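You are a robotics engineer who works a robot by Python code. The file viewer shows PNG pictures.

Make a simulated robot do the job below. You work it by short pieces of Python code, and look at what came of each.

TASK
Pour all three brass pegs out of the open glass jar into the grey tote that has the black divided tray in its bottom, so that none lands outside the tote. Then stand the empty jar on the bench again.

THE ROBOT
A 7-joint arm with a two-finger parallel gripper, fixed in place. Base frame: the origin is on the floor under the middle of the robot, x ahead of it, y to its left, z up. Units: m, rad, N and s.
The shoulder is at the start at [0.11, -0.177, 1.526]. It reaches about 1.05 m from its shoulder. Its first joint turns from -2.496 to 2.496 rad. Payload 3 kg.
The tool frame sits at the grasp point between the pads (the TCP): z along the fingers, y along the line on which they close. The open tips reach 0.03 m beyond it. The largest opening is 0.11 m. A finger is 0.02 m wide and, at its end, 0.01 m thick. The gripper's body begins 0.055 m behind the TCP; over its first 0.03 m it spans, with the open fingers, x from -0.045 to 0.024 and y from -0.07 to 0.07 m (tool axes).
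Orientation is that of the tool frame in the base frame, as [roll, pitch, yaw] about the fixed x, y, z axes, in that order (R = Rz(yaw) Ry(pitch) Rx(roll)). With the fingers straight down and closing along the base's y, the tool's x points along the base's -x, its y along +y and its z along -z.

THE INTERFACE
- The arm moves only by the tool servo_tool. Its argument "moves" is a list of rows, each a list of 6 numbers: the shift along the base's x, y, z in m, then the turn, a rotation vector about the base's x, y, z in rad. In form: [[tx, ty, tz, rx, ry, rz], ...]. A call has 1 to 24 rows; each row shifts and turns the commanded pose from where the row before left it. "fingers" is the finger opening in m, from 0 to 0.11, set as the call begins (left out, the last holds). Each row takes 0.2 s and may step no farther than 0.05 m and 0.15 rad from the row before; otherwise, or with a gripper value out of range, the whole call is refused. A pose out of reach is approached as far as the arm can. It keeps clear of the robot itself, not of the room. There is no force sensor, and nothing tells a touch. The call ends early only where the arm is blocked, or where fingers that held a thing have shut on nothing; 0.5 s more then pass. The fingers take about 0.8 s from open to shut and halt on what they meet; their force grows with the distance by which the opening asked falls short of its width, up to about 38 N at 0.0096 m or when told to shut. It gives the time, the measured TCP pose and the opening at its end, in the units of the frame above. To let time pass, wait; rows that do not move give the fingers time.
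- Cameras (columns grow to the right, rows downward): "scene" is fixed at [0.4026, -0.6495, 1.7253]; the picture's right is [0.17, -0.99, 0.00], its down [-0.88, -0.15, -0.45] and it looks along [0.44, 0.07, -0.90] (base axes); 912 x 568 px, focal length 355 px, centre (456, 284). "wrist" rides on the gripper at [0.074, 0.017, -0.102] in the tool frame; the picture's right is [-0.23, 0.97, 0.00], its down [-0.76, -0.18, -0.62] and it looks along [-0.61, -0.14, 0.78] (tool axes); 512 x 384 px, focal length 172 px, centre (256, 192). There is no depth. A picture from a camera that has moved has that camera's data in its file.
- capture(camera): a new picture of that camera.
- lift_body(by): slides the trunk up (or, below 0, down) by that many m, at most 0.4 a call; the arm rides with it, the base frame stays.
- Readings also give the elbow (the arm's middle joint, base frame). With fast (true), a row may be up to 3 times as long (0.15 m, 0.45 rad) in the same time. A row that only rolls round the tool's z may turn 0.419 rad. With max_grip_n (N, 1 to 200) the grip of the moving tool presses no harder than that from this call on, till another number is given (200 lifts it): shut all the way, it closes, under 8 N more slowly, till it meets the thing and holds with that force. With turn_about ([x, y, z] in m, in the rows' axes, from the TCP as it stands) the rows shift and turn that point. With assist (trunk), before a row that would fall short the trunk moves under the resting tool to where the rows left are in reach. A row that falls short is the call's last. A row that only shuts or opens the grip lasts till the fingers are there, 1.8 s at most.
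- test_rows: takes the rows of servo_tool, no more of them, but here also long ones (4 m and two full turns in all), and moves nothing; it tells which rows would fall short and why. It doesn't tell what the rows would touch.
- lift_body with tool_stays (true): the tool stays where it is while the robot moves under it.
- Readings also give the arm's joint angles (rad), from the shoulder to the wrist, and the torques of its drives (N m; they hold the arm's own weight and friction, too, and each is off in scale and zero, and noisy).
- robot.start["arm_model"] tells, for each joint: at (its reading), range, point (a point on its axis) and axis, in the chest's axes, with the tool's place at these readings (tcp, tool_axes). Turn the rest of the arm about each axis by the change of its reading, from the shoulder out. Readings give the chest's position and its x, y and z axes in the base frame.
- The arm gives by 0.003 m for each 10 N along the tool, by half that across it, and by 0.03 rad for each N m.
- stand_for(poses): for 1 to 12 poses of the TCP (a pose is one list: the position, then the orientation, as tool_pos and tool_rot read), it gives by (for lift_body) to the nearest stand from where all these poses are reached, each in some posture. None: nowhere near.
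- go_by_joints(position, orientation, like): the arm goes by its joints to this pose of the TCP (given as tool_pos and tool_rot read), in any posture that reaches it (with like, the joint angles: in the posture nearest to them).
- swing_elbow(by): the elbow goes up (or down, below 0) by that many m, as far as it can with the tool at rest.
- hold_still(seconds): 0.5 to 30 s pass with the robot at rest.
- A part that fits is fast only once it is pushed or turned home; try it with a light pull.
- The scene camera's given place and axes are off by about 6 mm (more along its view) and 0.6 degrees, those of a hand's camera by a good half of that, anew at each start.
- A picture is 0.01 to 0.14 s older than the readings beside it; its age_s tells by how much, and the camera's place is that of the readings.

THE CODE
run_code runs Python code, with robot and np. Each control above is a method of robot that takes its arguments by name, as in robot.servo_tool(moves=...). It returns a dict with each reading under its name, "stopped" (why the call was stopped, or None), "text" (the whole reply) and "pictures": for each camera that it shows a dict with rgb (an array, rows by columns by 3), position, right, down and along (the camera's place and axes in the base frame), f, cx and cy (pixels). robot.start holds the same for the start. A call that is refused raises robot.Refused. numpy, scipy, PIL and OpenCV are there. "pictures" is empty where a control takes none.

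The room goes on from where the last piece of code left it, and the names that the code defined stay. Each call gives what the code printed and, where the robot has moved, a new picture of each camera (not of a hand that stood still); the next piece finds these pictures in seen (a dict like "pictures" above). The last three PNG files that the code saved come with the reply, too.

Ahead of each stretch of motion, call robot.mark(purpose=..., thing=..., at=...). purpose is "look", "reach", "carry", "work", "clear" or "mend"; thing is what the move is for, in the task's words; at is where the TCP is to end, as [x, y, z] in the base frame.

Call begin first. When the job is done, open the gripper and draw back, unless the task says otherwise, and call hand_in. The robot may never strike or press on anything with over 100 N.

Request:
begin()

```text
The code runs in /workdir/runs/start0.
t: 0.0
tool_pos: [0.7226, -0.2395, 1.2792]
tool_rot: [3.139, -0.002, -3.14]
finger_gap: 0.1099
joint angles: [0.929, 0.642, -0.518, 0.075, 0.342, -0.677, 0.237]
joint torques: [0.47, 12.58, 3.66, 5.12, 0.01, 0.06, -0.02]
elbow: [0.5063, -0.2875, 1.4828]
trunk travel left (down, up): [-0.833, 0.057]
chest position: [0.0019, -0.003, 1.4399]
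chest axes: [[1.0, 0.0, -0.0022], [0.0, 1.0, 0.002], [0.0022, -0.002, 1.0]]
at 0 s; pictures: scene, wrist
```

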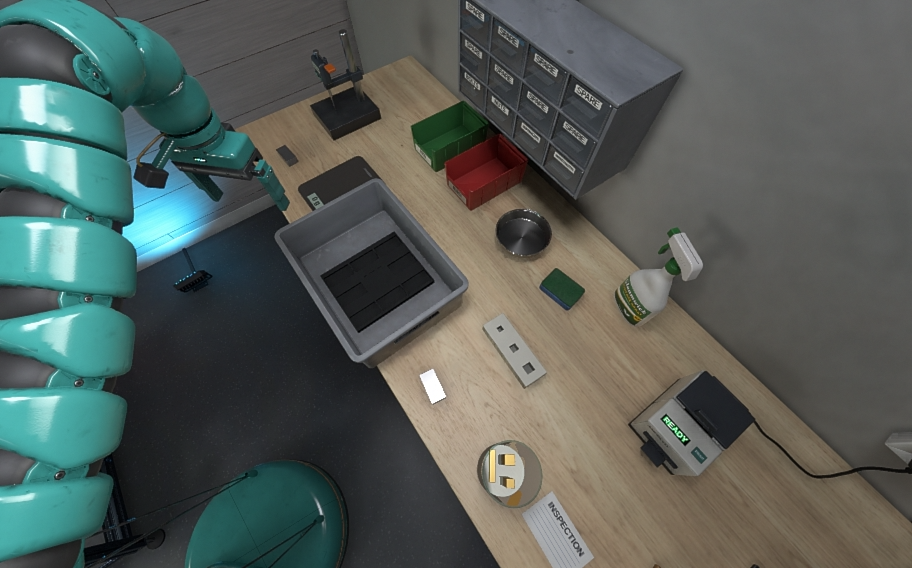

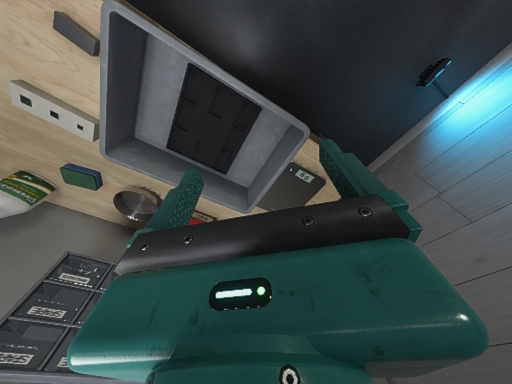

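```python
from PIL import Image
import cv2
s=robot.start
print({k:v for k,v in s.items() if k not in('pictures',)})
for c,p in s['pictures'].items():
    print(c,{k:v for k,v in p.items() if k!='rgb'})
S0=s['pictures']['scene'];W0=s['pictures']['wrist']
def crop(p,box,z,name):
    im=Image.fromarray(p['rgb']).crop(box)
    im=im.resize((im.width*z,im.height*z),Image.BICUBIC);im.save(name)
crop(S0,(440,410,620,568),6,'a.png')
crop(S0,(260,150,500,420),4,'b.png')
crop(W0,(0,0,340,260),4,'c.png')
```

```text
{'stopped': None, 'text': 't: 0.0\ntool_pos: [0.7226, -0.2395, 1.2792]\ntool_rot: [3.139, -0.002, -3.14]\nfinger_gap: 0.1099\njoint angles: [0.929, 0.642, -0.518, 0.075, 0.342, -0.677, 0.237]\njoint torques: [0.47, 12.58, 3.66, 5.12, 0.01, 0.06, -0.02]\nelbow: [0.5063, -0.2875, 1.4828]\ntrunk travel left (down, up): [-0.833, 0.057]\nchest position: [0.0019, -0.003, 1.4399]\nchest axes: [[1.0, 0.0, -0.0022], [0.0, 1.0, 0.002], [0.0022, -0.002, 1.0]]', 't': 0.0, 'tool_pos': [0.7226, -0.2395, 1.2792], 'tool_rot': [3.139, -0.002, -3.14], 'finger_gap': 0.1099, 'joint angles': [0.929, 0.642, -0.518, 0.075, 0.342, -0.677, 0.237], 'joint torques': [0.47, 12.58, 3.66, 5.12, 0.01, 0.06, -0.02], 'elbow': [0.5063, -0.2875, 1.4828], 'trunk travel left (down, up)': [-0.833, 0.057], 'chest position': [0.0019, -0.003, 1.4399], 'chest axes': [[1.0, 0.0, -0.0022], [0.0, 1.0, 0.002], [0.0022, -0.002, 1.0]], 'arm_model': {'at': [0.92869, 0.64298, -0.51871, 0.07453, 0.34278, -0.67736, 0.23754], 'range': [[-2.46091, 2.46091], [-0.41888, 0.64577], [-0.62832, 0.62832], [-0.29671, 0.64577], [-2.86234, 2.86234], [-0.68068, 0.68068], [-3.00197, 3.00197]], 'point': [[0.1067, -0.1742, 0.0857], [0.1679, -0.2558, -0.0695], [0.2619, -0.3277, -0.0265], [0.5072, -0.2848, 0.0471], [0.5639, -0.271, 0.0762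], [0.717, -0.234, 0.0381], [0.7171, -0.2342, -0.0219]], 'axis': [[0.0022, -0.002, -1.0], [-2.4026, -1.7965, -0.0016], [0.4236, -0.5648, -1.8712], [0.3007, -3.7992, 1.2149], [0.8691, 0.2117, 0.447], [0.7055, -2.9159, 0.0095], [0.003, -0.0025, -1.0]], 'slides': [False, False, False, False, False, False, False], 'tcp': [0.7175, -0.2345, -0.1569], 'tool_axes': [[-1.0, 0.0002, -0.003], [0.0002, 1.0, -0.0025], [0.003, -0.0025, -1.0]]}}
scene {'position': array([ 0.4026, -0.6495,  1.7253]), 'right': array([ 0.1681, -0.9858,  0.    ]), 'down': array([-0.8828, -0.1506, -0.445 ]), 'along': array([ 0.4387,  0.0748, -0.8955]), 'f': 355.4, 'cx': 456.0, 'cy': 284.0, 'age_s': 0.024}
wrist {'position': array([ 0.6492, -0.2221,  1.3823]), 'right': array([ 2.265e-01,  9.740e-01, -1.000e-04]), 'down': array([ 0.7639, -0.1776,  0.6204]), 'along': array([ 0.6043, -0.1407, -0.7842]), 'f': 171.6, 'cx': 256.0, 'cy': 192.0, 'age_s': 0.033}
at 0 s; pictures: a.png, b.png, c.png
```

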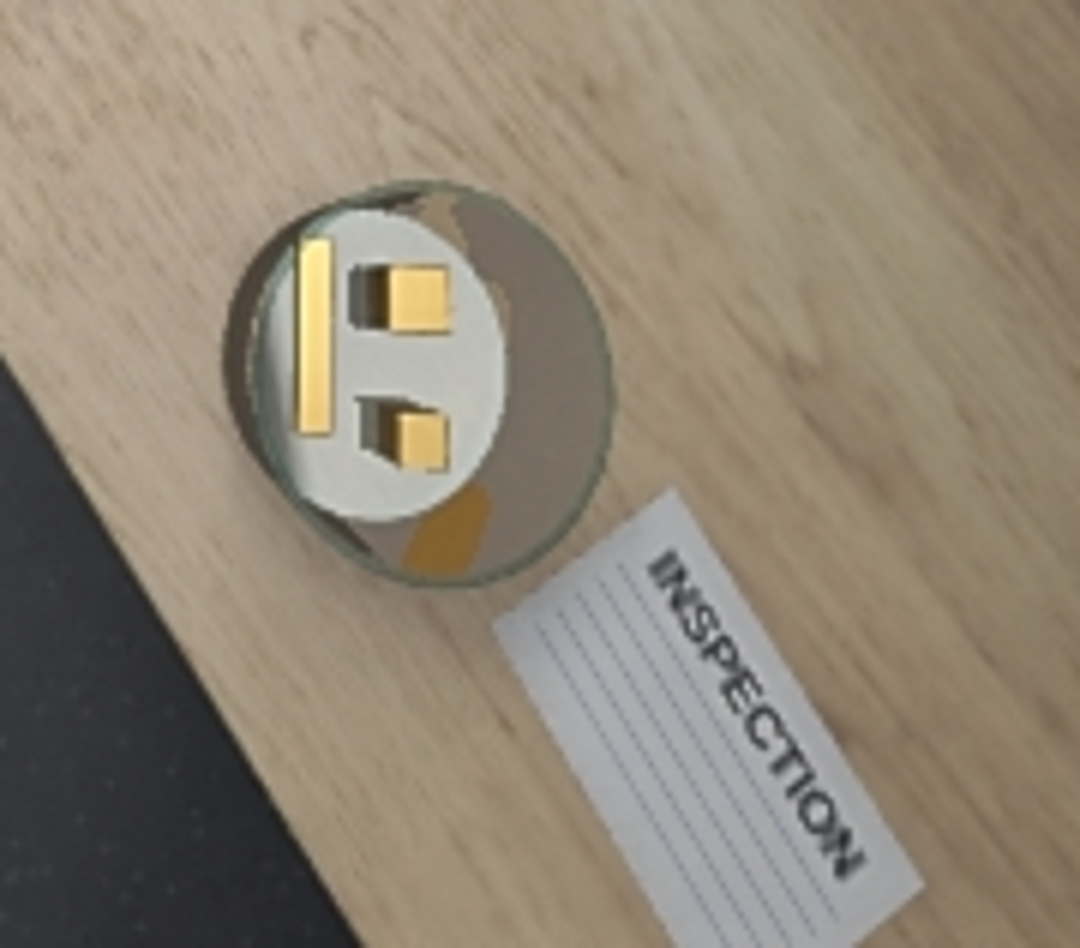

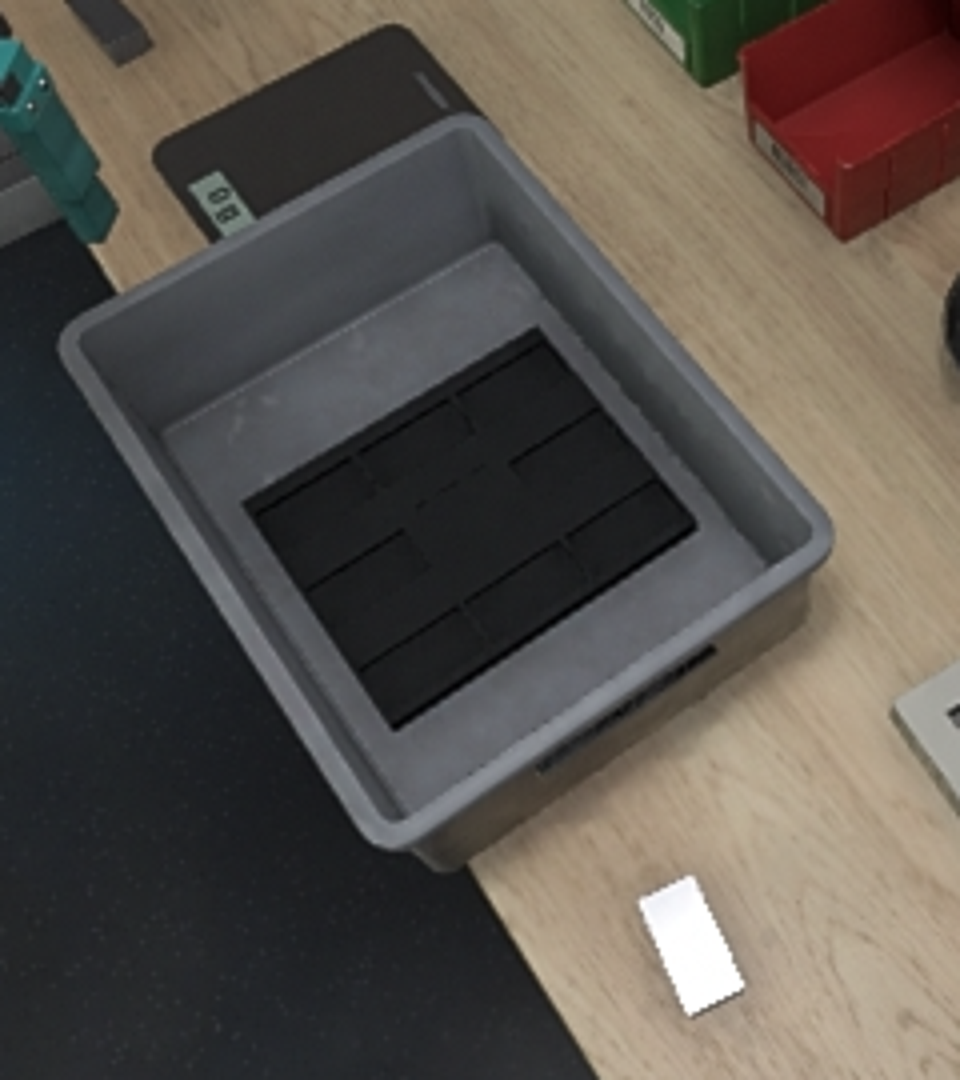

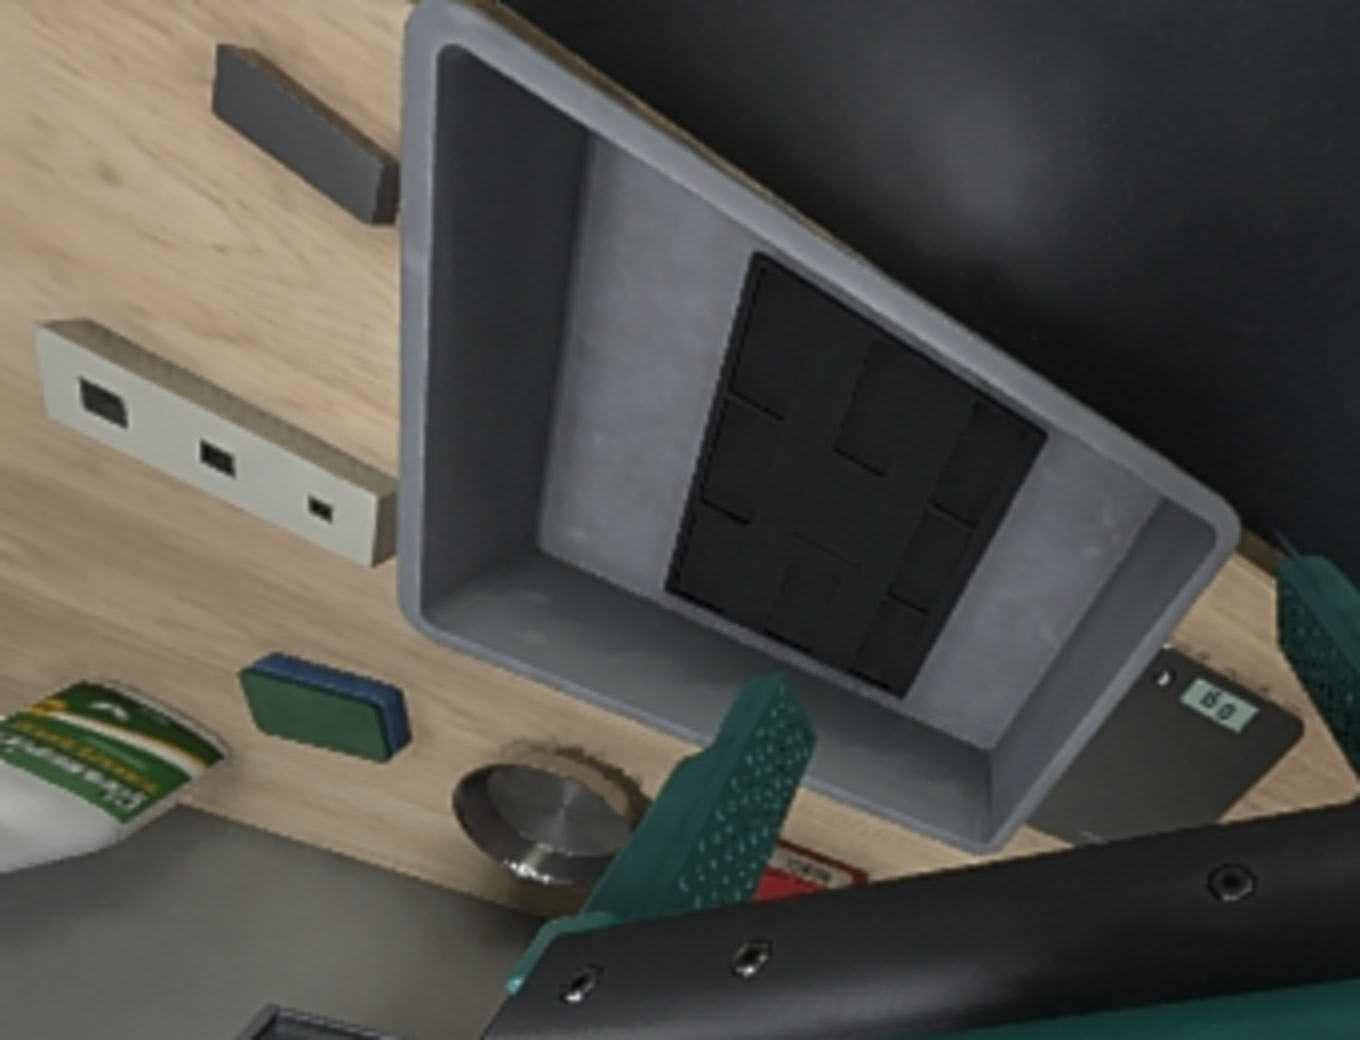

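```python
def ray(p,u,v):
    d=p['along']+p['right']*(u-p['cx'])/p['f']+p['down']*(v-p['cy'])/p['f']
    return np.array(p['position']),d/np.linalg.norm(d)
def tri(*obs):
    A=np.zeros((3,3));b=np.zeros(3);rs=[]
    for p,u,v in obs:
        o,d=ray(p,u,v);M=np.eye(3)-np.outer(d,d);A+=M;b+=M@o;rs.append((o,M))
    x=np.linalg.solve(A,b)
    return x,[float(np.linalg.norm(M@(x-o))) for o,M in rs]
def onz(p,u,v,z):
    o,d=ray(p,u,v);return o+d*(z-o[2])/d[2]
def proj(p,x):
    d=np.array(x)-p['position'];z=d@p['along']
    return np.array([p['cx']+p['f']*(d@p['right'])/z,p['cy']+p['f']*(d@p['down'])/z])
np.set_printoptions(precision=4,suppress=True)
sb=lambda u,v:(S0,260+u/4,150+v/4)
wc=lambda u,v:(W0,u/4,v/4)
for n,a,b in [('tray near right',sb(394,731),wc(757,250)),('tray near left',sb(243,502),wc(1048,433)),('tray far left',sb(537,326),wc(904,699)),('tray far right',sb(699,527),wc(665,591)),
 ('rim nr',sb(385,838),wc(432,22)),('rim nl',sb(68,343),wc(1230,520)),('rim fl',sb(470,120),wc(993,845)),('rim fr',sb(825,540),wc(410,620)),
 ('hole big',(S0,529,368),wc(103,402)),('hole mid',(S0,514,348),wc(217,458)),('hole small',(S0,500,328.5),wc(320,509))]:
    print(n,*tri(a,b))
crop(S0,(400,280,600,420),6,'a.png')
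```

```text
tray near right [ 0.6304 -0.3703  0.9081] [0.004552066666781188, 0.0045520666667810345]
tray near left [ 0.7579 -0.2332  0.9166] [0.006505784675217572, 0.006505784675217355]
tray far left [ 0.9264 -0.3866  0.9112] [0.004961794573158358, 0.004961794573158684]
tray far right [ 0.7966 -0.526   0.9094] [0.0026629136928386318, 0.00266291369283855]
rim nr [ 0.5461 -0.4201  1.0181] [0.0024828798207634055, 0.0024828798207630768]
rim nl [ 0.7999 -0.1448  1.0141] [0.005905815733304349, 0.005905815733304276]
rim fl [ 1.0212 -0.3323  0.9993] [0.00561657159283609, 0.005616571592835893]
rim fr [ 0.7473 -0.6126  1.0164] [0.0036383652983023197, 0.0036383652983025014]
hole big [ 0.6094 -0.7782  0.9265] [0.004484255658197266, 0.004484255658197139]
hole mid [ 0.6499 -0.7408  0.9267] [0.004098933059460339, 0.004098933059460311]
hole small [ 0.6907 -0.7037  0.9278] [0.004392017925492864, 0.004392017925492783]
at 0 s; pictures: a.png
```

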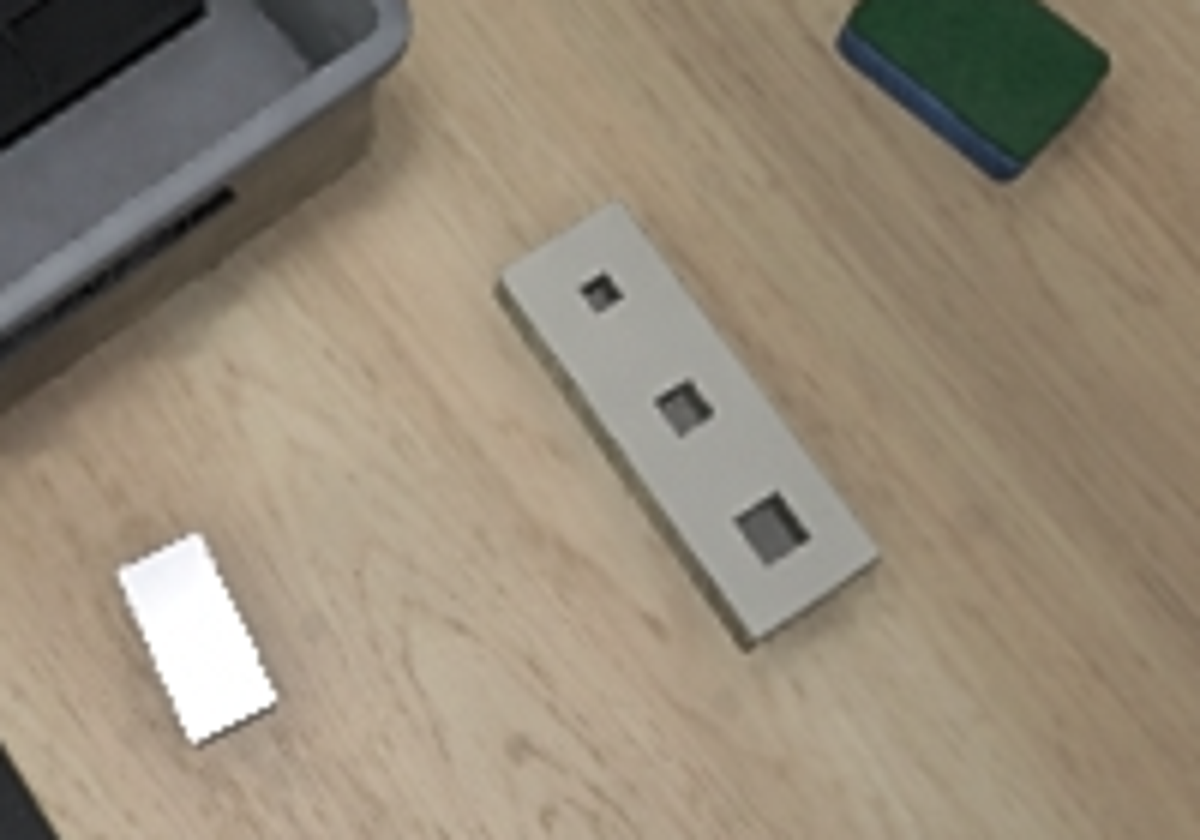

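```python
sa=lambda u,v:(440+u/6,410+v/6)
def fitc(P):
    P=np.array(P)[:,:2];A=np.c_[2*P,np.ones(len(P))];b=(P**2).sum(1)
    x=np.linalg.lstsq(A,b,rcond=None)[0];r=np.sqrt(x[2]+x[0]**2+x[1]**2)
    return x[:2],r,np.abs(np.linalg.norm(P-x[:2],axis=1)-r).max()
rim=[(430,179),(520,207),(590,290),(617,400),(590,505),(530,566),(450,590),(360,562),(290,495),(249,380),(270,275),(340,202)]
bot=[(365,210),(440,235),(490,300),(507,375),(485,460),(440,505),(378,522),(310,500)]
for z in (0.895,0.90,0.905):
    print('bot',z,fitc([onz(S0,*sa(*q),z) for q in bot]))
for z in (0.97,0.99,1.0,1.01,1.02,1.03,1.05):
    print('rim',z,fitc([onz(S0,*sa(*q),z) for q in rim]))
print(onz(S0,*sa(222,360),0.897))
def topview(p,z,x0,x1,y0,y1,res,name):
    xs=np.arange(x1,x0,-res);ys=np.arange(y1,y0,-res)
    X,Y=np.meshgrid(xs,ys,indexing='ij')
    D=np.stack([X,Y,np.full_like(X,z)],-1)-p['position']
    Z=D@p['along'];U=p['cx']+p['f']*(D@p['right'])/Z-.5;V=p['cy']+p['f']*(D@p['down'])/Z-.5
    im=cv2.remap(p['rgb'],U.astype('f4'),V.astype('f4'),cv2.INTER_CUBIC)
    for x in np.arange(np.ceil(x0*10)/10,x1,0.1):
        r=int((x1-x)/res);cv2.line(im,(0,r),(im.shape[1],r),(255,255,0),1);cv2.putText(im,'%.1f'%x,(2,r-2),0,.45,(255,0,0))
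    for y in np.arange(np.ceil(y0*10)/10,y1,0.1):
        c=int((y1-y)/res);cv2.line(im,(c,0),(c,im.shape[0]),(255,255,0),1);cv2.putText(im,'%.1f'%y,(c+2,12),0,.45,(255,0,0))
    Image.fromarray(im).save(name)
topview(S0,0.897,0.0,1.4,-1.4,0.1,0.0014,'a.png')
```

```text
bot 0.895 (array([ 0.401 , -0.7456]), np.float64(0.04749159665384331), np.float64(0.00046565951677420003))
bot 0.9 (array([ 0.401, -0.745]), np.float64(0.04720560606817743), np.float64(0.00046285535250521065))
bot 0.905 (array([ 0.401 , -0.7445]), np.float64(0.046919615482536925), np.float64(0.0004600511882594041))
rim 0.97 (array([ 0.4006, -0.7571]), np.float64(0.05695334022940211), np.float64(0.0008830981228164711))
rim 0.99 (array([ 0.4006, -0.7542]), np.float64(0.05544524171941513), np.float64(0.000859714086735977))
rim 1.0 (array([ 0.4006, -0.7528]), np.float64(0.05469119246443118), np.float64(0.0008480220686874276))
rim 1.01 (array([ 0.4007, -0.7514]), np.float64(0.053937143209446745), np.float64(0.0008363300506377264))
rim 1.02 (array([ 0.4007, -0.75  ]), np.float64(0.05318309395445345), np.float64(0.0008246380325977257))
rim 1.03 (array([ 0.4007, -0.7485]), np.float64(0.05242904469945726), np.float64(0.0008129460145601744))
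rim 1.05 (array([ 0.4008, -0.7457]), np.float64(0.05092094618947858), np.float64(0.0007895619784713745))
[ 0.3928 -0.6952  0.897 ]
at 0 s; pictures: a.png
```

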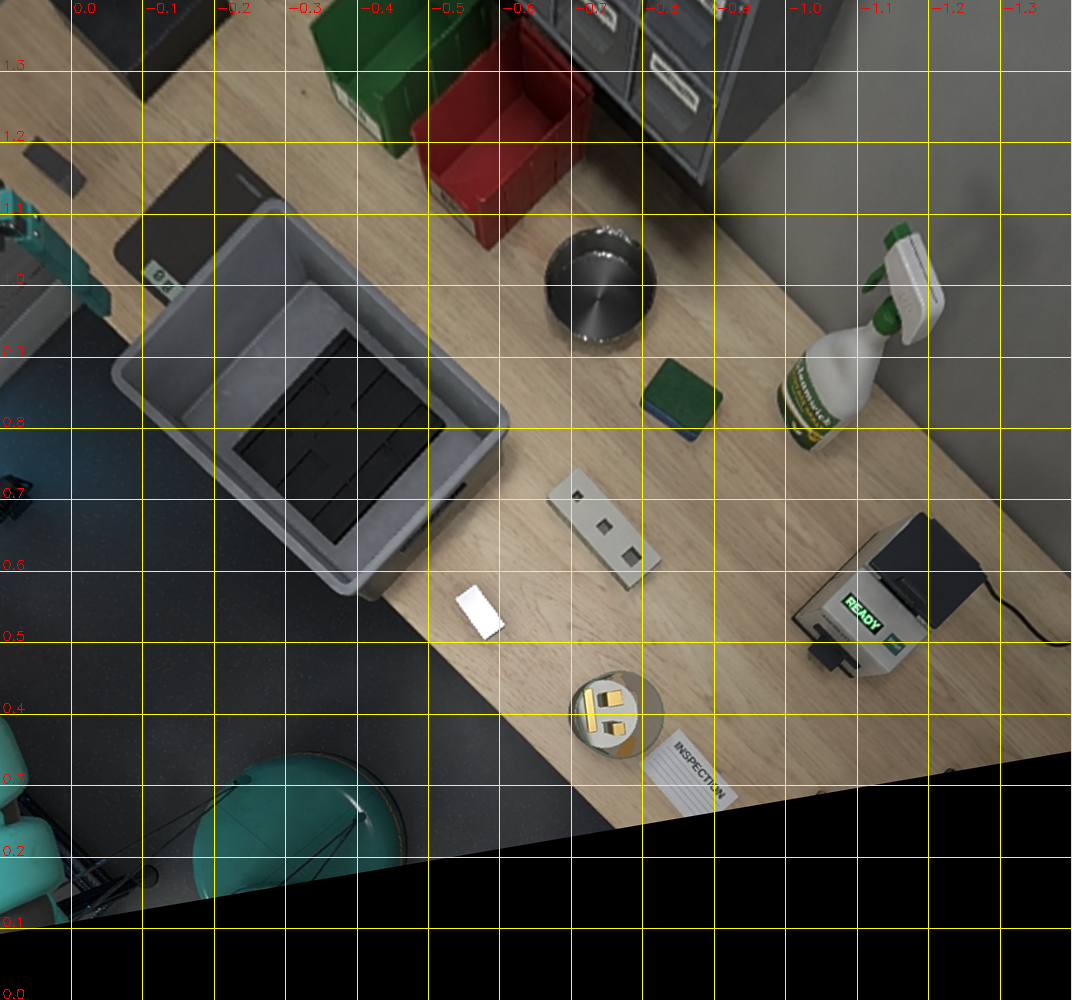

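```python
from scipy.spatial.transform import Rotation as Rot, Slerp
from scipy.optimize import least_squares
am=s['arm_model'];q0=np.array(am['at']);rng_=np.array(am['range'])
CH=np.array(s['chest position']);CA=np.array(s['chest axes']).T
def fk(q,ch=CH):
    R=np.eye(3);t=np.zeros(3);pts=[]
    for i in range(7):
        p=np.array(am['point'][i]);a=np.array(am['axis'][i])
        pts.append(ch+CA@(R@p+t))
        Ri=Rot.from_rotvec(a*(q[i]-q0[i])).as_matrix()
        t=t+R@(p-Ri@p);R=R@Ri
    return ch+CA@(R@np.array(am['tcp'])+t),CA@R@np.array(am['tool_axes']).T,np.array(pts)
def Rside(yaw,pitch=0,roll=0):
    # yaw: heading of fingers, pitch: down positive, roll about tool z (0: camera on top)
    y,p=np.radians([yaw,pitch])
    z=np.array([np.cos(y)*np.cos(p),np.sin(y)*np.cos(p),-np.sin(p)])
    x=np.array([np.cos(y)*np.sin(p),np.sin(y)*np.sin(p),np.cos(p)])
    return np.c_[x,np.cross(z,x),z]@Rot.from_euler('z',roll,degrees=True).as_matrix()
def ik(P,R,qi,ch=CH,w=0.01):
    mid=rng_.mean(1);half=(rng_[:,1]-rng_[:,0])/2
    def f(q):
        p,r,_=fk(q,ch)
        return np.r_[(p-P)*5,Rot.from_matrix(r@R.T).as_rotvec(),w*((q-mid)/half)**3]
    r=least_squares(f,np.clip(qi,rng_[:,0]+1e-4,rng_[:,1]-1e-4),bounds=(rng_[:,0],rng_[:,1]))
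    return r.x,np.linalg.norm(r.fun[:6])
rpy=lambda R:Rot.from_matrix(R).as_euler('xyz')
rs=np.random.RandomState(0)
for dz in (0,-0.2):
  for name,P,R in [('grasp',[0.401,-0.745,0.98],Rside(-45)),('grasp-63',[0.401,-0.745,0.98],Rside(-63)),('tote',[0.70,-0.46,1.13],Rside(-45))]:
    sols=[]
    for k in range(14):
        q,e=ik(np.array(P),R,rs.uniform(rng_[:,0],rng_[:,1]),CH+[0,0,dz])
        if e<0.005 and not any(np.abs(q-x).max()<0.15 for x in sols):sols.append(q)
    print(dz,name)
    for q in sols:print('   ',q,fk(q,CH+[0,0,dz])[2][3])
P0=np.array(s['tool_pos']);R0=Rot.from_euler('xyz',s['tool_rot']).as_matrix()
for roll in (0,180):
    R=Rside(-45,0,roll)
    print(robot.test_rows(moves=[list(np.array([0.32,-0.66,1.0])-P0)+list(Rot.from_matrix(R@R0.T).as_rotvec())]))
    print(robot.stand_for(poses=[[0.401,-0.745,0.98]+list(rpy(R)),[0.70,-0.46,1.13]+list(rpy(R))]))
```

```text
0 grasp
    [ 0.9876  0.1214  0.0598  0.2806 -1.155   0.0888 -1.8851] [ 0.255  -0.3963  1.0267]
    [ 1.6293  0.0992 -0.0652  0.2161  1.8322 -0.2782  1.0125] [ 0.1605 -0.4207  1.017 ]
    [ 0.5025  0.1638  0.3705  0.1237 -0.1981  0.1771 -2.3291] [ 0.2808 -0.4339  1.108 ]
0 grasp-63
    [ 0.4628  0.2462  0.3713  0.003   0.1225  0.2099 -2.7157] [ 0.3432 -0.4533  1.1585]
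    [ 1.2014  0.1025  0.113   0.3437  1.1178 -0.0621  2.2488] [ 0.1724 -0.4124  1.0226]
    [ 1.0368  0.1074 -0.0562  0.3243 -1.186  -0.0353 -2.0648] [ 0.2881 -0.3603  1.02  ]
    [ 0.4571  0.0875  0.3177  0.0321 -2.6675 -0.3018  0.3543] [ 0.2483 -0.3807  1.0589]
0 tote
    [ 0.9774  0.071  -0.3305  0.3205  1.7367 -0.008   0.7609] [ 0.3779 -0.2354  1.0575]
    [-0.6724  0.1377  0.4891  0.0501 -1.4407 -0.1831 -0.6303] [ 0.4057 -0.1734  1.1377]
    [ 1.2133  0.3931 -0.5031 -0.1462  0.5886  0.3582  2.4552] [ 0.4667 -0.4203  1.2972]
-0.2 grasp
    [ 0.774   0.1111  0.6255  0.2894  2.3027 -0.1417  2.0226] [ 0.0998 -0.466   0.9873]
    [ 0.699   0.1077  0.3524  0.3252 -1.8097  0.0478 -0.6603] [ 0.1981 -0.4287  0.8769]
    [ 0.9353  0.1348  0.4937  0.52    0.662  -0.2411 -2.6733] [ 0.0991 -0.4728  0.9384]
    [-2.2448 -0.4127 -0.0173 -0.0722  1.8729  0.0502 -1.8649] [ 0.2313 -0.3967  1.0182]
-0.2 grasp-63
    [ 0.6929  0.0904  0.4733  0.5281 -0.0374 -0.342  -2.2241] [ 0.1514 -0.443   0.9147]
    [-2.0644 -0.4028 -0.0821 -0.1024 -1.895  -0.0463  1.9562] [ 0.1569 -0.4241  1.0091]
    [ 1.8255  0.513  -0.5186 -0.2423  0.3661  0.3417  2.916 ] [ 0.2655 -0.5854  1.1904]
    [ 0.3076  0.4718  0.5581 -0.1488 -0.4653  0.2552 -2.6474] [ 0.3707 -0.47    1.1618]
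    [ 1.6005  0.0693 -0.4501  0.5622  0.169  -0.4004  2.1912] [ 0.3375 -0.3724  0.8994]
    [ 0.609   0.0729  0.595   0.2581  2.8623 -0.0019  1.4137] [ 0.1354 -0.4486  0.9634]
    [-0.0792 -0.062   0.6087  0.1125 -1.4978 -0.1327 -0.0487] [ 0.2161 -0.3793  0.9568]
    [-2.1586 -0.3934  0.0895 -0.1307  1.9594 -0.1017 -2.0468] [ 0.2504 -0.3652  0.9998]
-0.2 tote
    [-0.04    0.2275  0.4815  0.5483 -0.0691 -0.5458 -2.4534] [ 0.4094 -0.345   0.979 ]
    [ 0.8303  0.2141 -0.3907  0.3609  2.3048  0.184   0.0972] [ 0.4741 -0.2599  0.9427]
{'stopped': None, 'text': 'would fall short: row 1 (row 1: joint 2, 3, 6 at its end (1 is at the shoulder); short by 0.588 m and 2.356 rad; another posture of the arm reaches the last pose; with assist the robot looks for a place from which the rows are in reach)', 'would fall short': 'row 1 (row 1: joint 2, 3, 6 at its end (1 is at the shoulder); short by 0.588 m and 2.356 rad; another posture of the arm reaches the last pose; with assist the robot looks for a place from which the rows are in reach)', 'pictures': {}}
solution.py:74: UserWarning: Gimbal lock detected. Setting third angle to zero since it is not possible to uniquely determine all angles.
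{'stopped': None, 'text': 'by: -0.1', 'by': -0.1, 'pictures': {}}
{'stopped': None, 'text': 'would fall short: row 1 (row 1: joint 3, 6 at its end (1 is at the shoulder); short by 0.616 m and 1.641 rad; another posture of the arm reaches the last pose; with assist the robot looks for a place from which the rows are in reach)', 'would fall short': 'row 1 (row 1: joint 3, 6 at its end (1 is at the shoulder); short by 0.616 m and 1.641 rad; another posture of the arm reaches the last pose; with assist the robot looks for a place from which the rows are in reach)', 'pictures': {}}
{'stopped': None, 'text': 'by: -0.1', 'by': -0.1, 'pictures': {}}
at 0 s; pictures: scene, wrist
```

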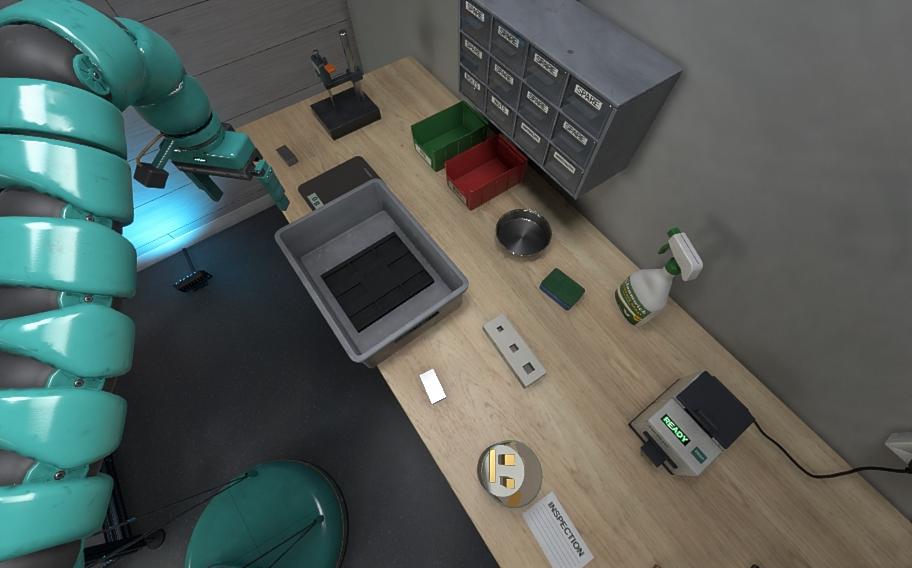

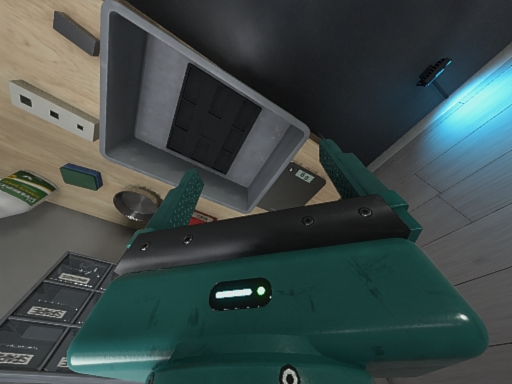

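```python
import warnings;warnings.filterwarnings('ignore')
J=np.array([0.401,-0.745]);ZB=0.897
TC=np.array([0.779,-0.378]);TL=np.array([1,1])/2**.5;TS=np.array([1,-1])/2**.5
def dbox(p,c,h,z0,z1):
    d=p[:2]-c;e=np.array([abs(d@TL)-h[0],abs(d@TS)-h[1],max(p[2]-z1,z0-p[2])])
    return np.linalg.norm(np.maximum(e,0))+min(e.max(),0)
def djar(p):
    e=np.array([np.linalg.norm(p[:2]-J)-0.05,max(p[2]-1.06,ZB-p[2])]);return np.linalg.norm(np.maximum(e,0))+min(e.max(),0)
def spheres(q,ch=CH):
    p,R,pts=fk(q,ch);S=[]
    for l,r in [((0,.06,.025),.012),((0,-.06,.025),.012),((0,.06,-.08),.045),((0,-.06,-.08),.045),((.074,.017,-.102),.035),((0,0,-.14),.05)]:S.append((p+R@np.array(l),r))
    for a,b,r in [(5,4,.055),(4,3,.075),(3,2,.09),(2,1,.09)]:
        for t in np.linspace(0,1,4):S.append((pts[a]*(1-t)+pts[b]*t,r))
    return S
def clear(q,ch=CH):
    S=spheres(q,ch)
    return np.array([min(dbox(c,TC,(.205,.155),ZB,1.02)-r for c,r in S),min(dbox(c,np.array([.5,-.5])+TS*.3,(1.2,.3),0.6,ZB)-r for c,r in S),min(djar(c)-r for c,r in S)])
for yaw,qi in [(-50,[1.4,0.1,0,0.3,1.6,-0.2,1.3]),(-55,[1.4,0.2,-0.1,0.3,1.8,-0.1,1.3]),(-60,[1.2,0.2,0,0.3,0.6,0.1,2.5])]:
    R=Rside(yaw);Pp=np.r_[J,0.99]-0.14*R[:,2]
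    q,e=ik(Pp,R,np.array(qi),w=0.0005);print(yaw,Pp,q,e)
    for t in np.linspace(0,1,11):
        qq=q0+(q-q0)*t;p,r,pts=fk(qq);print('  ',p,r[:,2],pts[3],clear(qq))
crop(S0,(90,60,320,240),5,'a.png')
```

```text
-50 [ 0.311  -0.6378  0.99  ] [ 1.604  -0.0104  0.0951  0.3879  1.8161 -0.2455  1.4964] 6.876478980997941e-08
   [ 0.7191 -0.2372  1.281 ] [ 0.0008 -0.0005 -1.    ] [ 0.5092 -0.2879  1.4853] [0.224  0.347  0.4329]
   [ 0.7551 -0.2677  1.269 ] [ 0.163   0.3154 -0.9349] [ 0.5099 -0.3613  1.4432] [0.1929 0.3159 0.4019]
   [ 0.7821 -0.3213  1.2622] [ 0.3747  0.5204 -0.7674] [ 0.4944 -0.4269  1.3882] [0.1727 0.2957 0.3424]
   [ 0.7916 -0.3962  1.2512] [ 0.6017  0.5796 -0.5496] [ 0.4631 -0.479   1.3238] [0.1554 0.2784 0.2555]
   [ 0.7761 -0.4832  1.2292] [ 0.8019  0.4962 -0.3329] [ 0.4183 -0.513   1.2545] [0.1344 0.2574 0.1768]
   [ 0.7327 -0.5685  1.1942] [ 0.9399  0.3044 -0.1547] [ 0.3632 -0.5257  1.1851] [0.0921 0.2086 0.1128]
   [ 0.6637 -0.6382  1.1489] [ 0.998   0.0539 -0.0325] [ 0.3024 -0.5158  1.1206] [0.0726 0.1644 0.06  ]
   [ 0.5768 -0.6817  1.0993] [ 0.9779 -0.2064  0.033 ] [ 0.2404 -0.4843  1.0659] [0.0956 0.1197 0.0087]
   [ 0.4823 -0.6945  1.0525] [ 0.8963 -0.4403  0.052 ] [ 0.1818 -0.4339  1.0248] [ 0.1562  0.0829 -0.0333]
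   [ 0.3909 -0.6779  1.0148] [ 0.777  -0.6284  0.0375] [ 0.1303 -0.3691  1.0002] [ 0.1864  0.0644 -0.0333]
   [ 0.311  -0.6378  0.99  ] [ 0.6428 -0.7661 -0.    ] [ 0.0883 -0.2956  0.9937] [0.2068 0.0812 0.0677]
-55 [ 0.3207 -0.6303  0.99  ] [ 1.5722 -0.0229  0.0722  0.4014  1.7642 -0.2028  1.5106] 8.968292115985411e-08
   [ 0.7191 -0.2372  1.281 ] [ 0.0008 -0.0005 -1.    ] [ 0.5092 -0.2879  1.4853] [0.224  0.347  0.4329]
   [ 0.7583 -0.2642  1.2688] [ 0.1761  0.3156 -0.9324] [ 0.5107 -0.3591  1.442 ] [0.1926 0.3156 0.4021]
   [ 0.7885 -0.3151  1.2626] [ 0.3966  0.517  -0.7586] [ 0.4966 -0.4223  1.386 ] [0.1728 0.2958 0.344 ]
   [ 0.8009 -0.3885  1.2525] [ 0.6274  0.5673 -0.5335] [ 0.4673 -0.472   1.3207] [0.1565 0.2795 0.2583]
   [ 0.788  -0.4753  1.2312] [ 0.8254  0.4709 -0.3114] [ 0.4247 -0.5038  1.2507] [0.1359 0.2589 0.1809]
   [ 0.7463 -0.5612  1.1963] [ 0.9553  0.2648 -0.1313] [ 0.3721 -0.5147  1.1808] [0.0892 0.2049 0.1179]
   [ 0.6781 -0.6317  1.1504] [ 0.9999  0.0021 -0.0111] [ 0.3135 -0.5034  1.1162] [0.0691 0.1639 0.07  ]
   [ 0.591  -0.6758  1.1   ] [ 0.9627 -0.2661  0.0499] [ 0.2534 -0.471   1.0615] [0.0829 0.1191 0.0223]
   [ 0.4955 -0.6886  1.0525] [ 0.8624 -0.5023  0.0631] [ 0.1963 -0.4201  1.0208] [ 0.1367  0.0822 -0.0343]
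   [ 0.4026 -0.6715  1.0145] [ 0.7246 -0.6878  0.0429] [ 0.1455 -0.3552  0.9969] [ 0.1669  0.0615 -0.0366]
   [ 0.3207 -0.6303  0.99  ] [ 0.5736 -0.8192 -0.    ] [ 0.1038 -0.2818  0.9913] [0.1871 0.081  0.0677]
-60 [ 0.331  -0.6238  0.99  ] [ 1.4175 -0.0213  0.1174  0.4237  1.6468 -0.1154  1.7391] 1.1126320542670315e-07
   [ 0.7191 -0.2372  1.281 ] [ 0.0008 -0.0005 -1.    ] [ 0.5092 -0.2879  1.4853] [0.224  0.347  0.4329]
   [ 0.7674 -0.2611  1.272 ] [ 0.2104  0.3087 -0.9276] [ 0.5133 -0.3551  1.4424] [0.1957 0.3187 0.404 ]
   [ 0.8054 -0.312   1.2678] [ 0.4525  0.4902 -0.745 ] [ 0.5029 -0.4147  1.3861] [0.1777 0.3007 0.3491]
   [ 0.8233 -0.3878  1.2573] [ 0.6888  0.5097 -0.5156] [ 0.4778 -0.4615  1.3202] [0.161  0.284  0.2665]
   [ 0.8129 -0.4777  1.233 ] [ 0.8754  0.3802 -0.2986] [ 0.4391 -0.4913  1.2493] [0.1366 0.2596 0.1902]
   [ 0.7708 -0.5657  1.1935] [ 0.98    0.1491 -0.1317] [ 0.3892 -0.5014  1.1787] [0.0871 0.2021 0.1296]
   [ 0.7003 -0.6361  1.1435] [ 0.992  -0.1232 -0.027 ] [ 0.3315 -0.4909  1.1139] [0.0513 0.1599 0.0872]
   [ 0.6099 -0.6782  1.0909] [ 0.923  -0.3841  0.0234] [ 0.2697 -0.4608  1.0597] [0.0685 0.1139 0.0432]
   [ 0.5111 -0.6879  1.0442] [ 0.7991 -0.6001  0.0359] [ 0.2079 -0.4138  1.0204] [ 0.1144  0.0774 -0.0325]
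   [ 0.4153 -0.6675  1.0095] [ 0.65   -0.7595  0.0255] [ 0.1496 -0.3541  0.9986] [ 0.1469  0.056  -0.0371]
   [ 0.331  -0.6238  0.99  ] [ 0.5   -0.866 -0.   ] [ 0.0976 -0.287   0.9958] [0.1678 0.081  0.0677]
at 0 s; pictures: a.png
```

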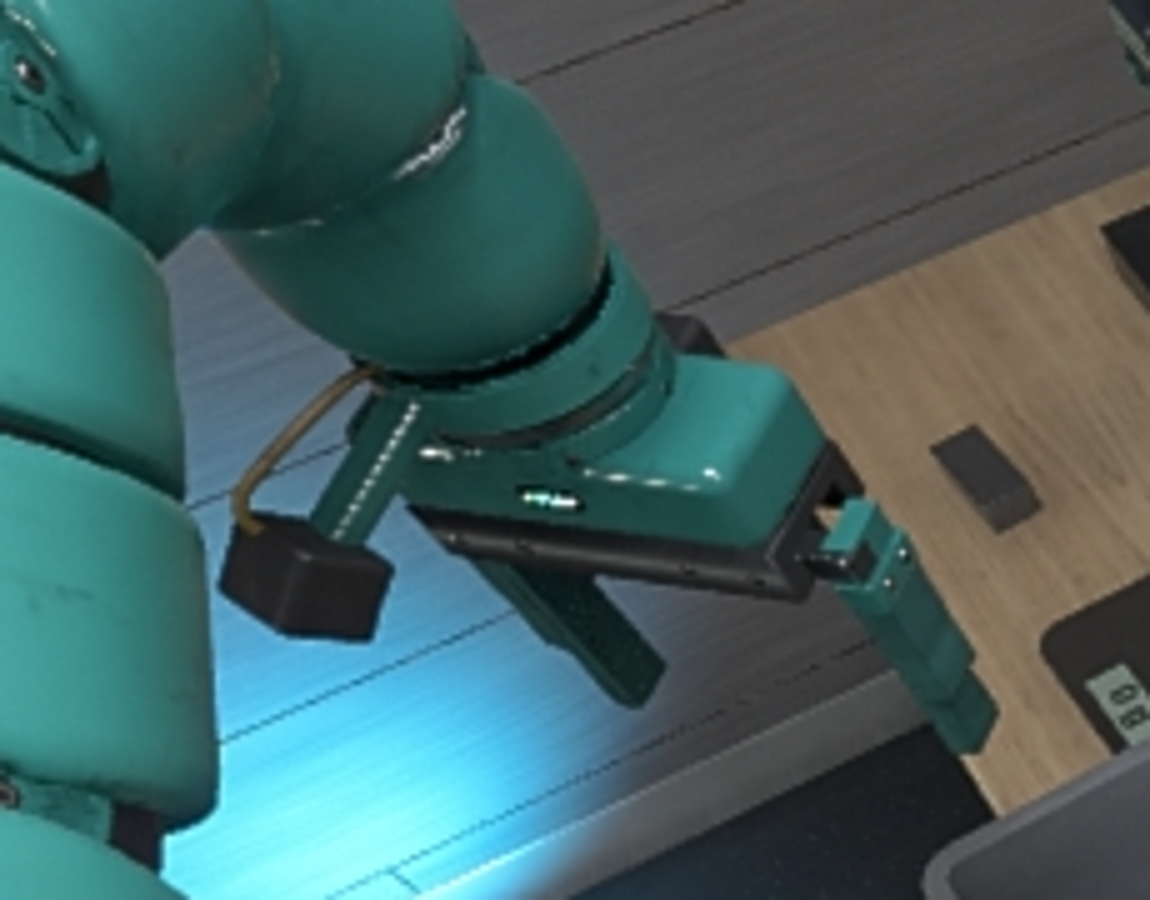

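```python
for yaw in (-45,-55,-63):
    R=Rside(yaw)
    for n,P in [('grasp',np.r_[J,0.985]-0.01*R[:,2]),('pre',np.r_[J,0.985]-0.13*R[:,2]),('hi',np.r_[J,1.16]-0.15*R[:,2])]:
        print(yaw,n,robot.stand_for(poses=[list(P)+list(rpy(R))])['by'],end=' | ')
    print()
for yaw in (-45,-30,-20):
    print(yaw,[robot.stand_for(poses=[[0.70,-0.45,1.13]+list(rpy(Rside(yaw,0,r)))])['by'] for r in (0,-60,-130)])
def pathinfo(q,ch=CH):
    Ps=[];C=[]
    for t in np.linspace(0,1,21):
        qq=q0+(q-q0)*t;Ps.append(fk(qq,ch)[0]);C.append(clear(qq,ch))
    Ps=np.array(Ps);u=Ps[-1]-Ps[0];L=np.linalg.norm(u);u/=L
    tt=np.clip((Ps-Ps[0])@u,0,L)
    return np.linalg.norm(Ps-Ps[0]-np.outer(tt,u),axis=1).max(),np.linalg.norm(np.diff(Ps,axis=0),axis=1).sum(),np.min(C,0)
def ik2(P,R,qi,ch=CH):
    def f(q):
        p,r,_=fk(q,ch)
        return np.r_[(p-P)*5,Rot.from_matrix(r@R.T).as_rotvec(),0.1*(q[2]-qi[2])]
    r=least_squares(f,qi,bounds=(rng_[:,0],rng_[:,1]));return r.x,np.linalg.norm(r.fun[:6])
for yaw in (-55,):
  for h,d in ((1.10,.17),(1.15,.16)):
    for pit in (0,10):
      for q3 in (-0.35,-0.2,0,0.2):
        R=Rside(yaw,pit);Pp=np.r_[J,h]-d*Rside(yaw)[:,2]
        q,e=ik2(Pp,R,np.array([1.5,0,q3,0.45,1.0,-0.3,2.0]))
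        print(yaw,h,pit,q,round(e,4),fk(q)[2][3],pathinfo(q))
```

```text
-45 grasp -0.1 | -45 pre 0.0 | -45 hi 0.0 | 
-55 grasp -0.1 | -55 pre 0.0 | -55 hi 0.0 | 
-63 grasp 0.0 | -63 pre 0.0 | -63 hi 0.0 | 
-45 [0.0, 0.0, 0.0]
-30 [0.0, 0.0, 0.0]
-20 [0.0, 0.0, 0.0]
-55 1.1 0 [ 2.0977 -0.1642 -0.35    0.5857  0.966  -0.5361  1.7027] 0.0 [ 0.2923 -0.2566  1.0746] (np.float64(0.1992800218431149), np.float64(0.7636519835137193), array([0.0993, 0.1554, 0.0492]))
-55 1.1 0 [ 1.9244 -0.0955 -0.2     0.6132  0.9958 -0.4515  2.1111] 0.0 [ 0.2237 -0.2494  1.0166] (np.float64(0.24048187902137794), np.float64(0.8398178880266118), array([0.1113, 0.1537, 0.0424]))
-55 1.1 0 [ 1.7316 -0.0455 -0.0466  0.6458  0.8777 -0.3851  2.5594] 0.0011 [ 0.1517 -0.2641  0.9904] (np.float64(0.2816477927537908), np.float64(0.9266902024137866), array([0.1227, 0.1524, 0.0364]))
-55 1.1 0 [ 1.7211 -0.0431 -0.0354  0.6458  0.8751 -0.3792  2.5813] 0.0057 [ 0.1465 -0.2653  0.9898] (np.float64(0.284192030559069), np.float64(0.9325449794237306), array([0.1233, 0.1516, 0.0342]))
-55 1.1 10 [ 1.9483 -0.128  -0.4004  0.6458  0.6602 -0.5824  1.9055] 0.0018 [ 0.3053 -0.272   1.0792] (np.float64(0.20349947944893385), np.float64(0.7727552291652043), array([0.1123, 0.1775, 0.0502]))
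-55 1.1 10 [ 1.9435 -0.1234 -0.3837  0.6458  0.6773 -0.5765  1.9394] 0.0065 [ 0.2994 -0.2705  1.0724] (np.float64(0.20665023116258463), np.float64(0.7774823986028983), array([0.1112, 0.1758, 0.0482]))
-55 1.1 10 [ 1.9371 -0.1177 -0.3632  0.6458  0.6975 -0.569   1.9809] 0.0124 [ 0.2918 -0.2689  1.0643] (np.float64(0.210567574567943), np.float64(0.783692468824006), array([0.1101, 0.1739, 0.0459]))
-55 1.1 10 [ 1.9306 -0.1124 -0.3442  0.6458  0.7153 -0.5619  2.0192] 0.0181 [ 0.2844 -0.2677  1.057 ] (np.float64(0.2142330097294901), np.float64(0.7898191906302454), array([0.1096, 0.1721, 0.0439]))
-55 1.15 0 [ 1.9332 -0.1093 -0.3814  0.6458  0.8132 -0.5541  1.9948] 0.001 [ 0.2952 -0.2797  1.0683] (np.float64(0.2010983133490564), np.float64(0.7624712251237312), array([0.1274, 0.1872, 0.094 ]))
-55 1.15 0 [ 1.9296 -0.1055 -0.369   0.6458  0.8235 -0.5486  2.0182] 0.005 [ 0.2904 -0.2794  1.0634] (np.float64(0.20383916789407147), np.float64(0.7667154360531325), array([0.1286, 0.1857, 0.0927]))
-55 1.15 0 [ 1.9247 -0.1008 -0.3535  0.6458  0.8358 -0.5417  2.0474] 0.0103 [ 0.2843 -0.279   1.0574] (np.float64(0.20728023259865547), np.float64(0.7722475873250211), array([0.1302, 0.1838, 0.0912]))
-55 1.15 0 [ 1.9199 -0.0963 -0.339   0.6458  0.847  -0.5352  2.0746] 0.0154 [ 0.2784 -0.2789  1.0519] (np.float64(0.21052620970920013), np.float64(0.7776674065542455), array([0.1319, 0.1822, 0.0898]))
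-55 1.15 10 [ 1.9439 -0.1595 -0.6283  0.6458  0.4441 -0.6411  1.5184] 0.081 [ 0.3548 -0.3107  1.1773] (np.float64(0.16797153368742102), np.float64(0.7271286491131628), array([0.1254, 0.2263, 0.0991]))
-55 1.15 10 [ 1.9439 -0.1595 -0.6283  0.6458  0.4441 -0.6411  1.5184] 0.081 [ 0.3548 -0.3107  1.1773] (np.float64(0.16797153078704086), np.float64(0.7271286456330457), array([0.1254, 0.2263, 0.0991]))
-55 1.15 10 [ 1.9439 -0.1595 -0.6283  0.6458  0.4441 -0.6411  1.5184] 0.081 [ 0.3548 -0.3107  1.1773] (np.float64(0.1679715315596364), np.float64(0.7271286462290469), array([0.1254, 0.2263, 0.0991]))
-55 1.15 10 [ 1.9439 -0.1595 -0.6283  0.6458  0.4441 -0.6411  1.5184] 0.081 [ 0.3548 -0.3107  1.1773] (np.float64(0.1679715317516326), np.float64(0.7271286464927698), array([0.1254, 0.2263, 0.0991]))
at 0 s; pictures: scene, wrist
```

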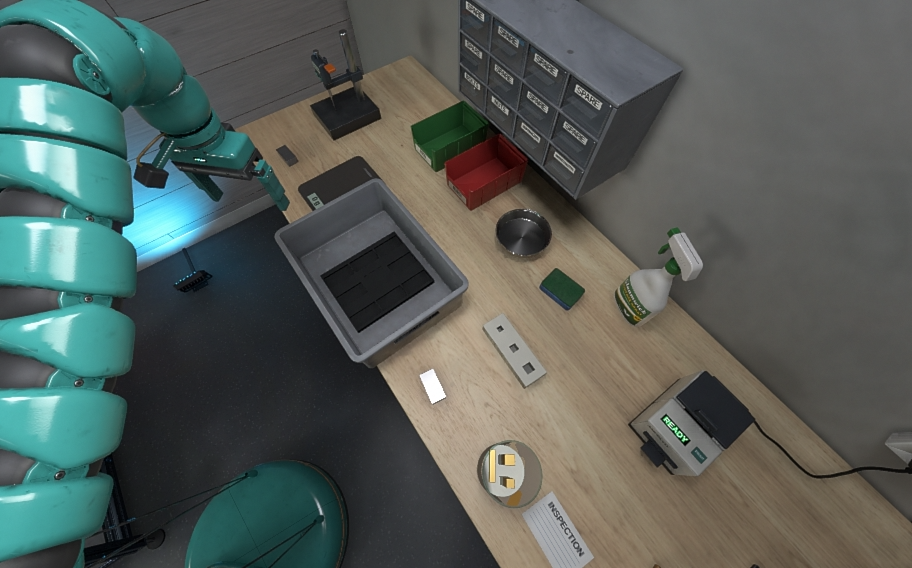

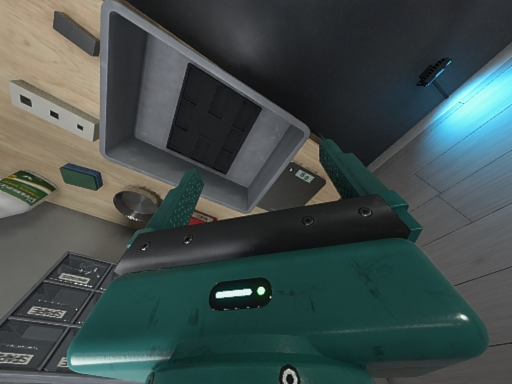

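```python
import time
t0=time.time()
zs=[0.92,0.95,0.98,1.01,1.05,1.1,1.15,1.2,1.25,1.3,1.4]
print(zs)
for yaw in (-50,-63):
    R=Rside(yaw)
    for n,d in [('grasp',0.01),('pre',0.13)]:
        print(yaw,n,[robot.stand_for(poses=[list(np.r_[J,z]-d*R[:,2])+list(rpy(R))])['by'] for z in zs])
print(time.time()-t0)
def rows_from(poses,P,R):
    rows=[]
    for p,r in poses:
        rows.append([float(x) for x in np.r_[p-P,Rot.from_matrix(r@R.T).as_rotvec()]]);P,R=p,r
    return rows
def bez(C,t):
    C=[np.array(c,float) for c in C]
    while len(C)>1:C=[a*(1-t)+b*t for a,b in zip(C,C[1:])]
    return C[0]
R=Rside(-63);Pp=np.r_[J,1.02]-0.14*R[:,2]
for q3 in (-0.3,-0.1,0.1):
    q,e=ik2(Pp,R,np.array([1.5,0,q3,0.45,1.0,-0.3,2.0]))
    poses=[(bez([P0,[.70,-.45,1.24],[.42,-.58,1.16],Pp],t),fk(q0+(q-q0)*t)[1]) for t in np.linspace(0,1,21)[1:]]
    print(q,robot.test_rows(moves=rows_from(poses,P0,R0))['text'])
```

```text
[0.92, 0.95, 0.98, 1.01, 1.05, 1.1, 1.15, 1.2, 1.25, 1.3, 1.4]
-50 grasp [-0.1, -0.1, -0.1, 0.0, 0.0, 0.0, 0.0, 0.0, 0.0, 0.0, 0.0]
-50 pre [0.0, 0.0, 0.0, 0.0, 0.0, 0.0, 0.0, 0.0, -0.4, -0.3, -0.2]
-63 grasp [-0.1, -0.1, -0.1, 0.0, 0.0, 0.0, 0.0, 0.0, 0.0, 0.0, 0.0]
-63 pre [0.0, 0.0, 0.0, 0.0, 0.0, 0.0, 0.0, -0.5, -0.4, -0.4, -0.3]
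5.31614089012146
[ 2.087  -0.1658 -0.3     0.4522  1.1632 -0.3828  1.2441] would fall short: row 6, 7, 8, 9, 10, 11, 12, 13, 14, 15, 16, 17, 18, 19, 20 (row 6: joint 3, 6 at its end (1 is at the shoulder); short by 0.032 m and 0.209 rad; another posture of the arm reaches the last pose; with assist the robot looks for a place from which the rows are in reach)
[ 1.6349 -0.0645 -0.1     0.5302  0.9399 -0.2403  2.1094] would fall short: row 3, 4, 5, 6, 7, 8, 9, 10, 11, 12, 13, 14, 15, 16, 17, 18, 19, 20 (row 3: joint 3, 6 at its end (1 is at the shoulder); short by 0.022 m and 0.157 rad; another posture of the arm reaches the last pose; with assist the robot looks for a place from which the rows are in reach)
[ 1.2459 -0.0375  0.0244  0.5817  0.2348 -0.2166  3.002 ] would fall short: row 2, 3, 4, 5, 6, 7, 8, 9, 10, 11, 12, 13, 14, 15, 16, 17, 18, 19, 20 (row 2: joint 3, 6 at its end (1 is at the shoulder); short by 0.011 m and 0.087 rad; another posture of the arm reaches the last pose; with assist the robot looks for a place from which the rows are in reach)
at 0 s; pictures: scene, wrist
```

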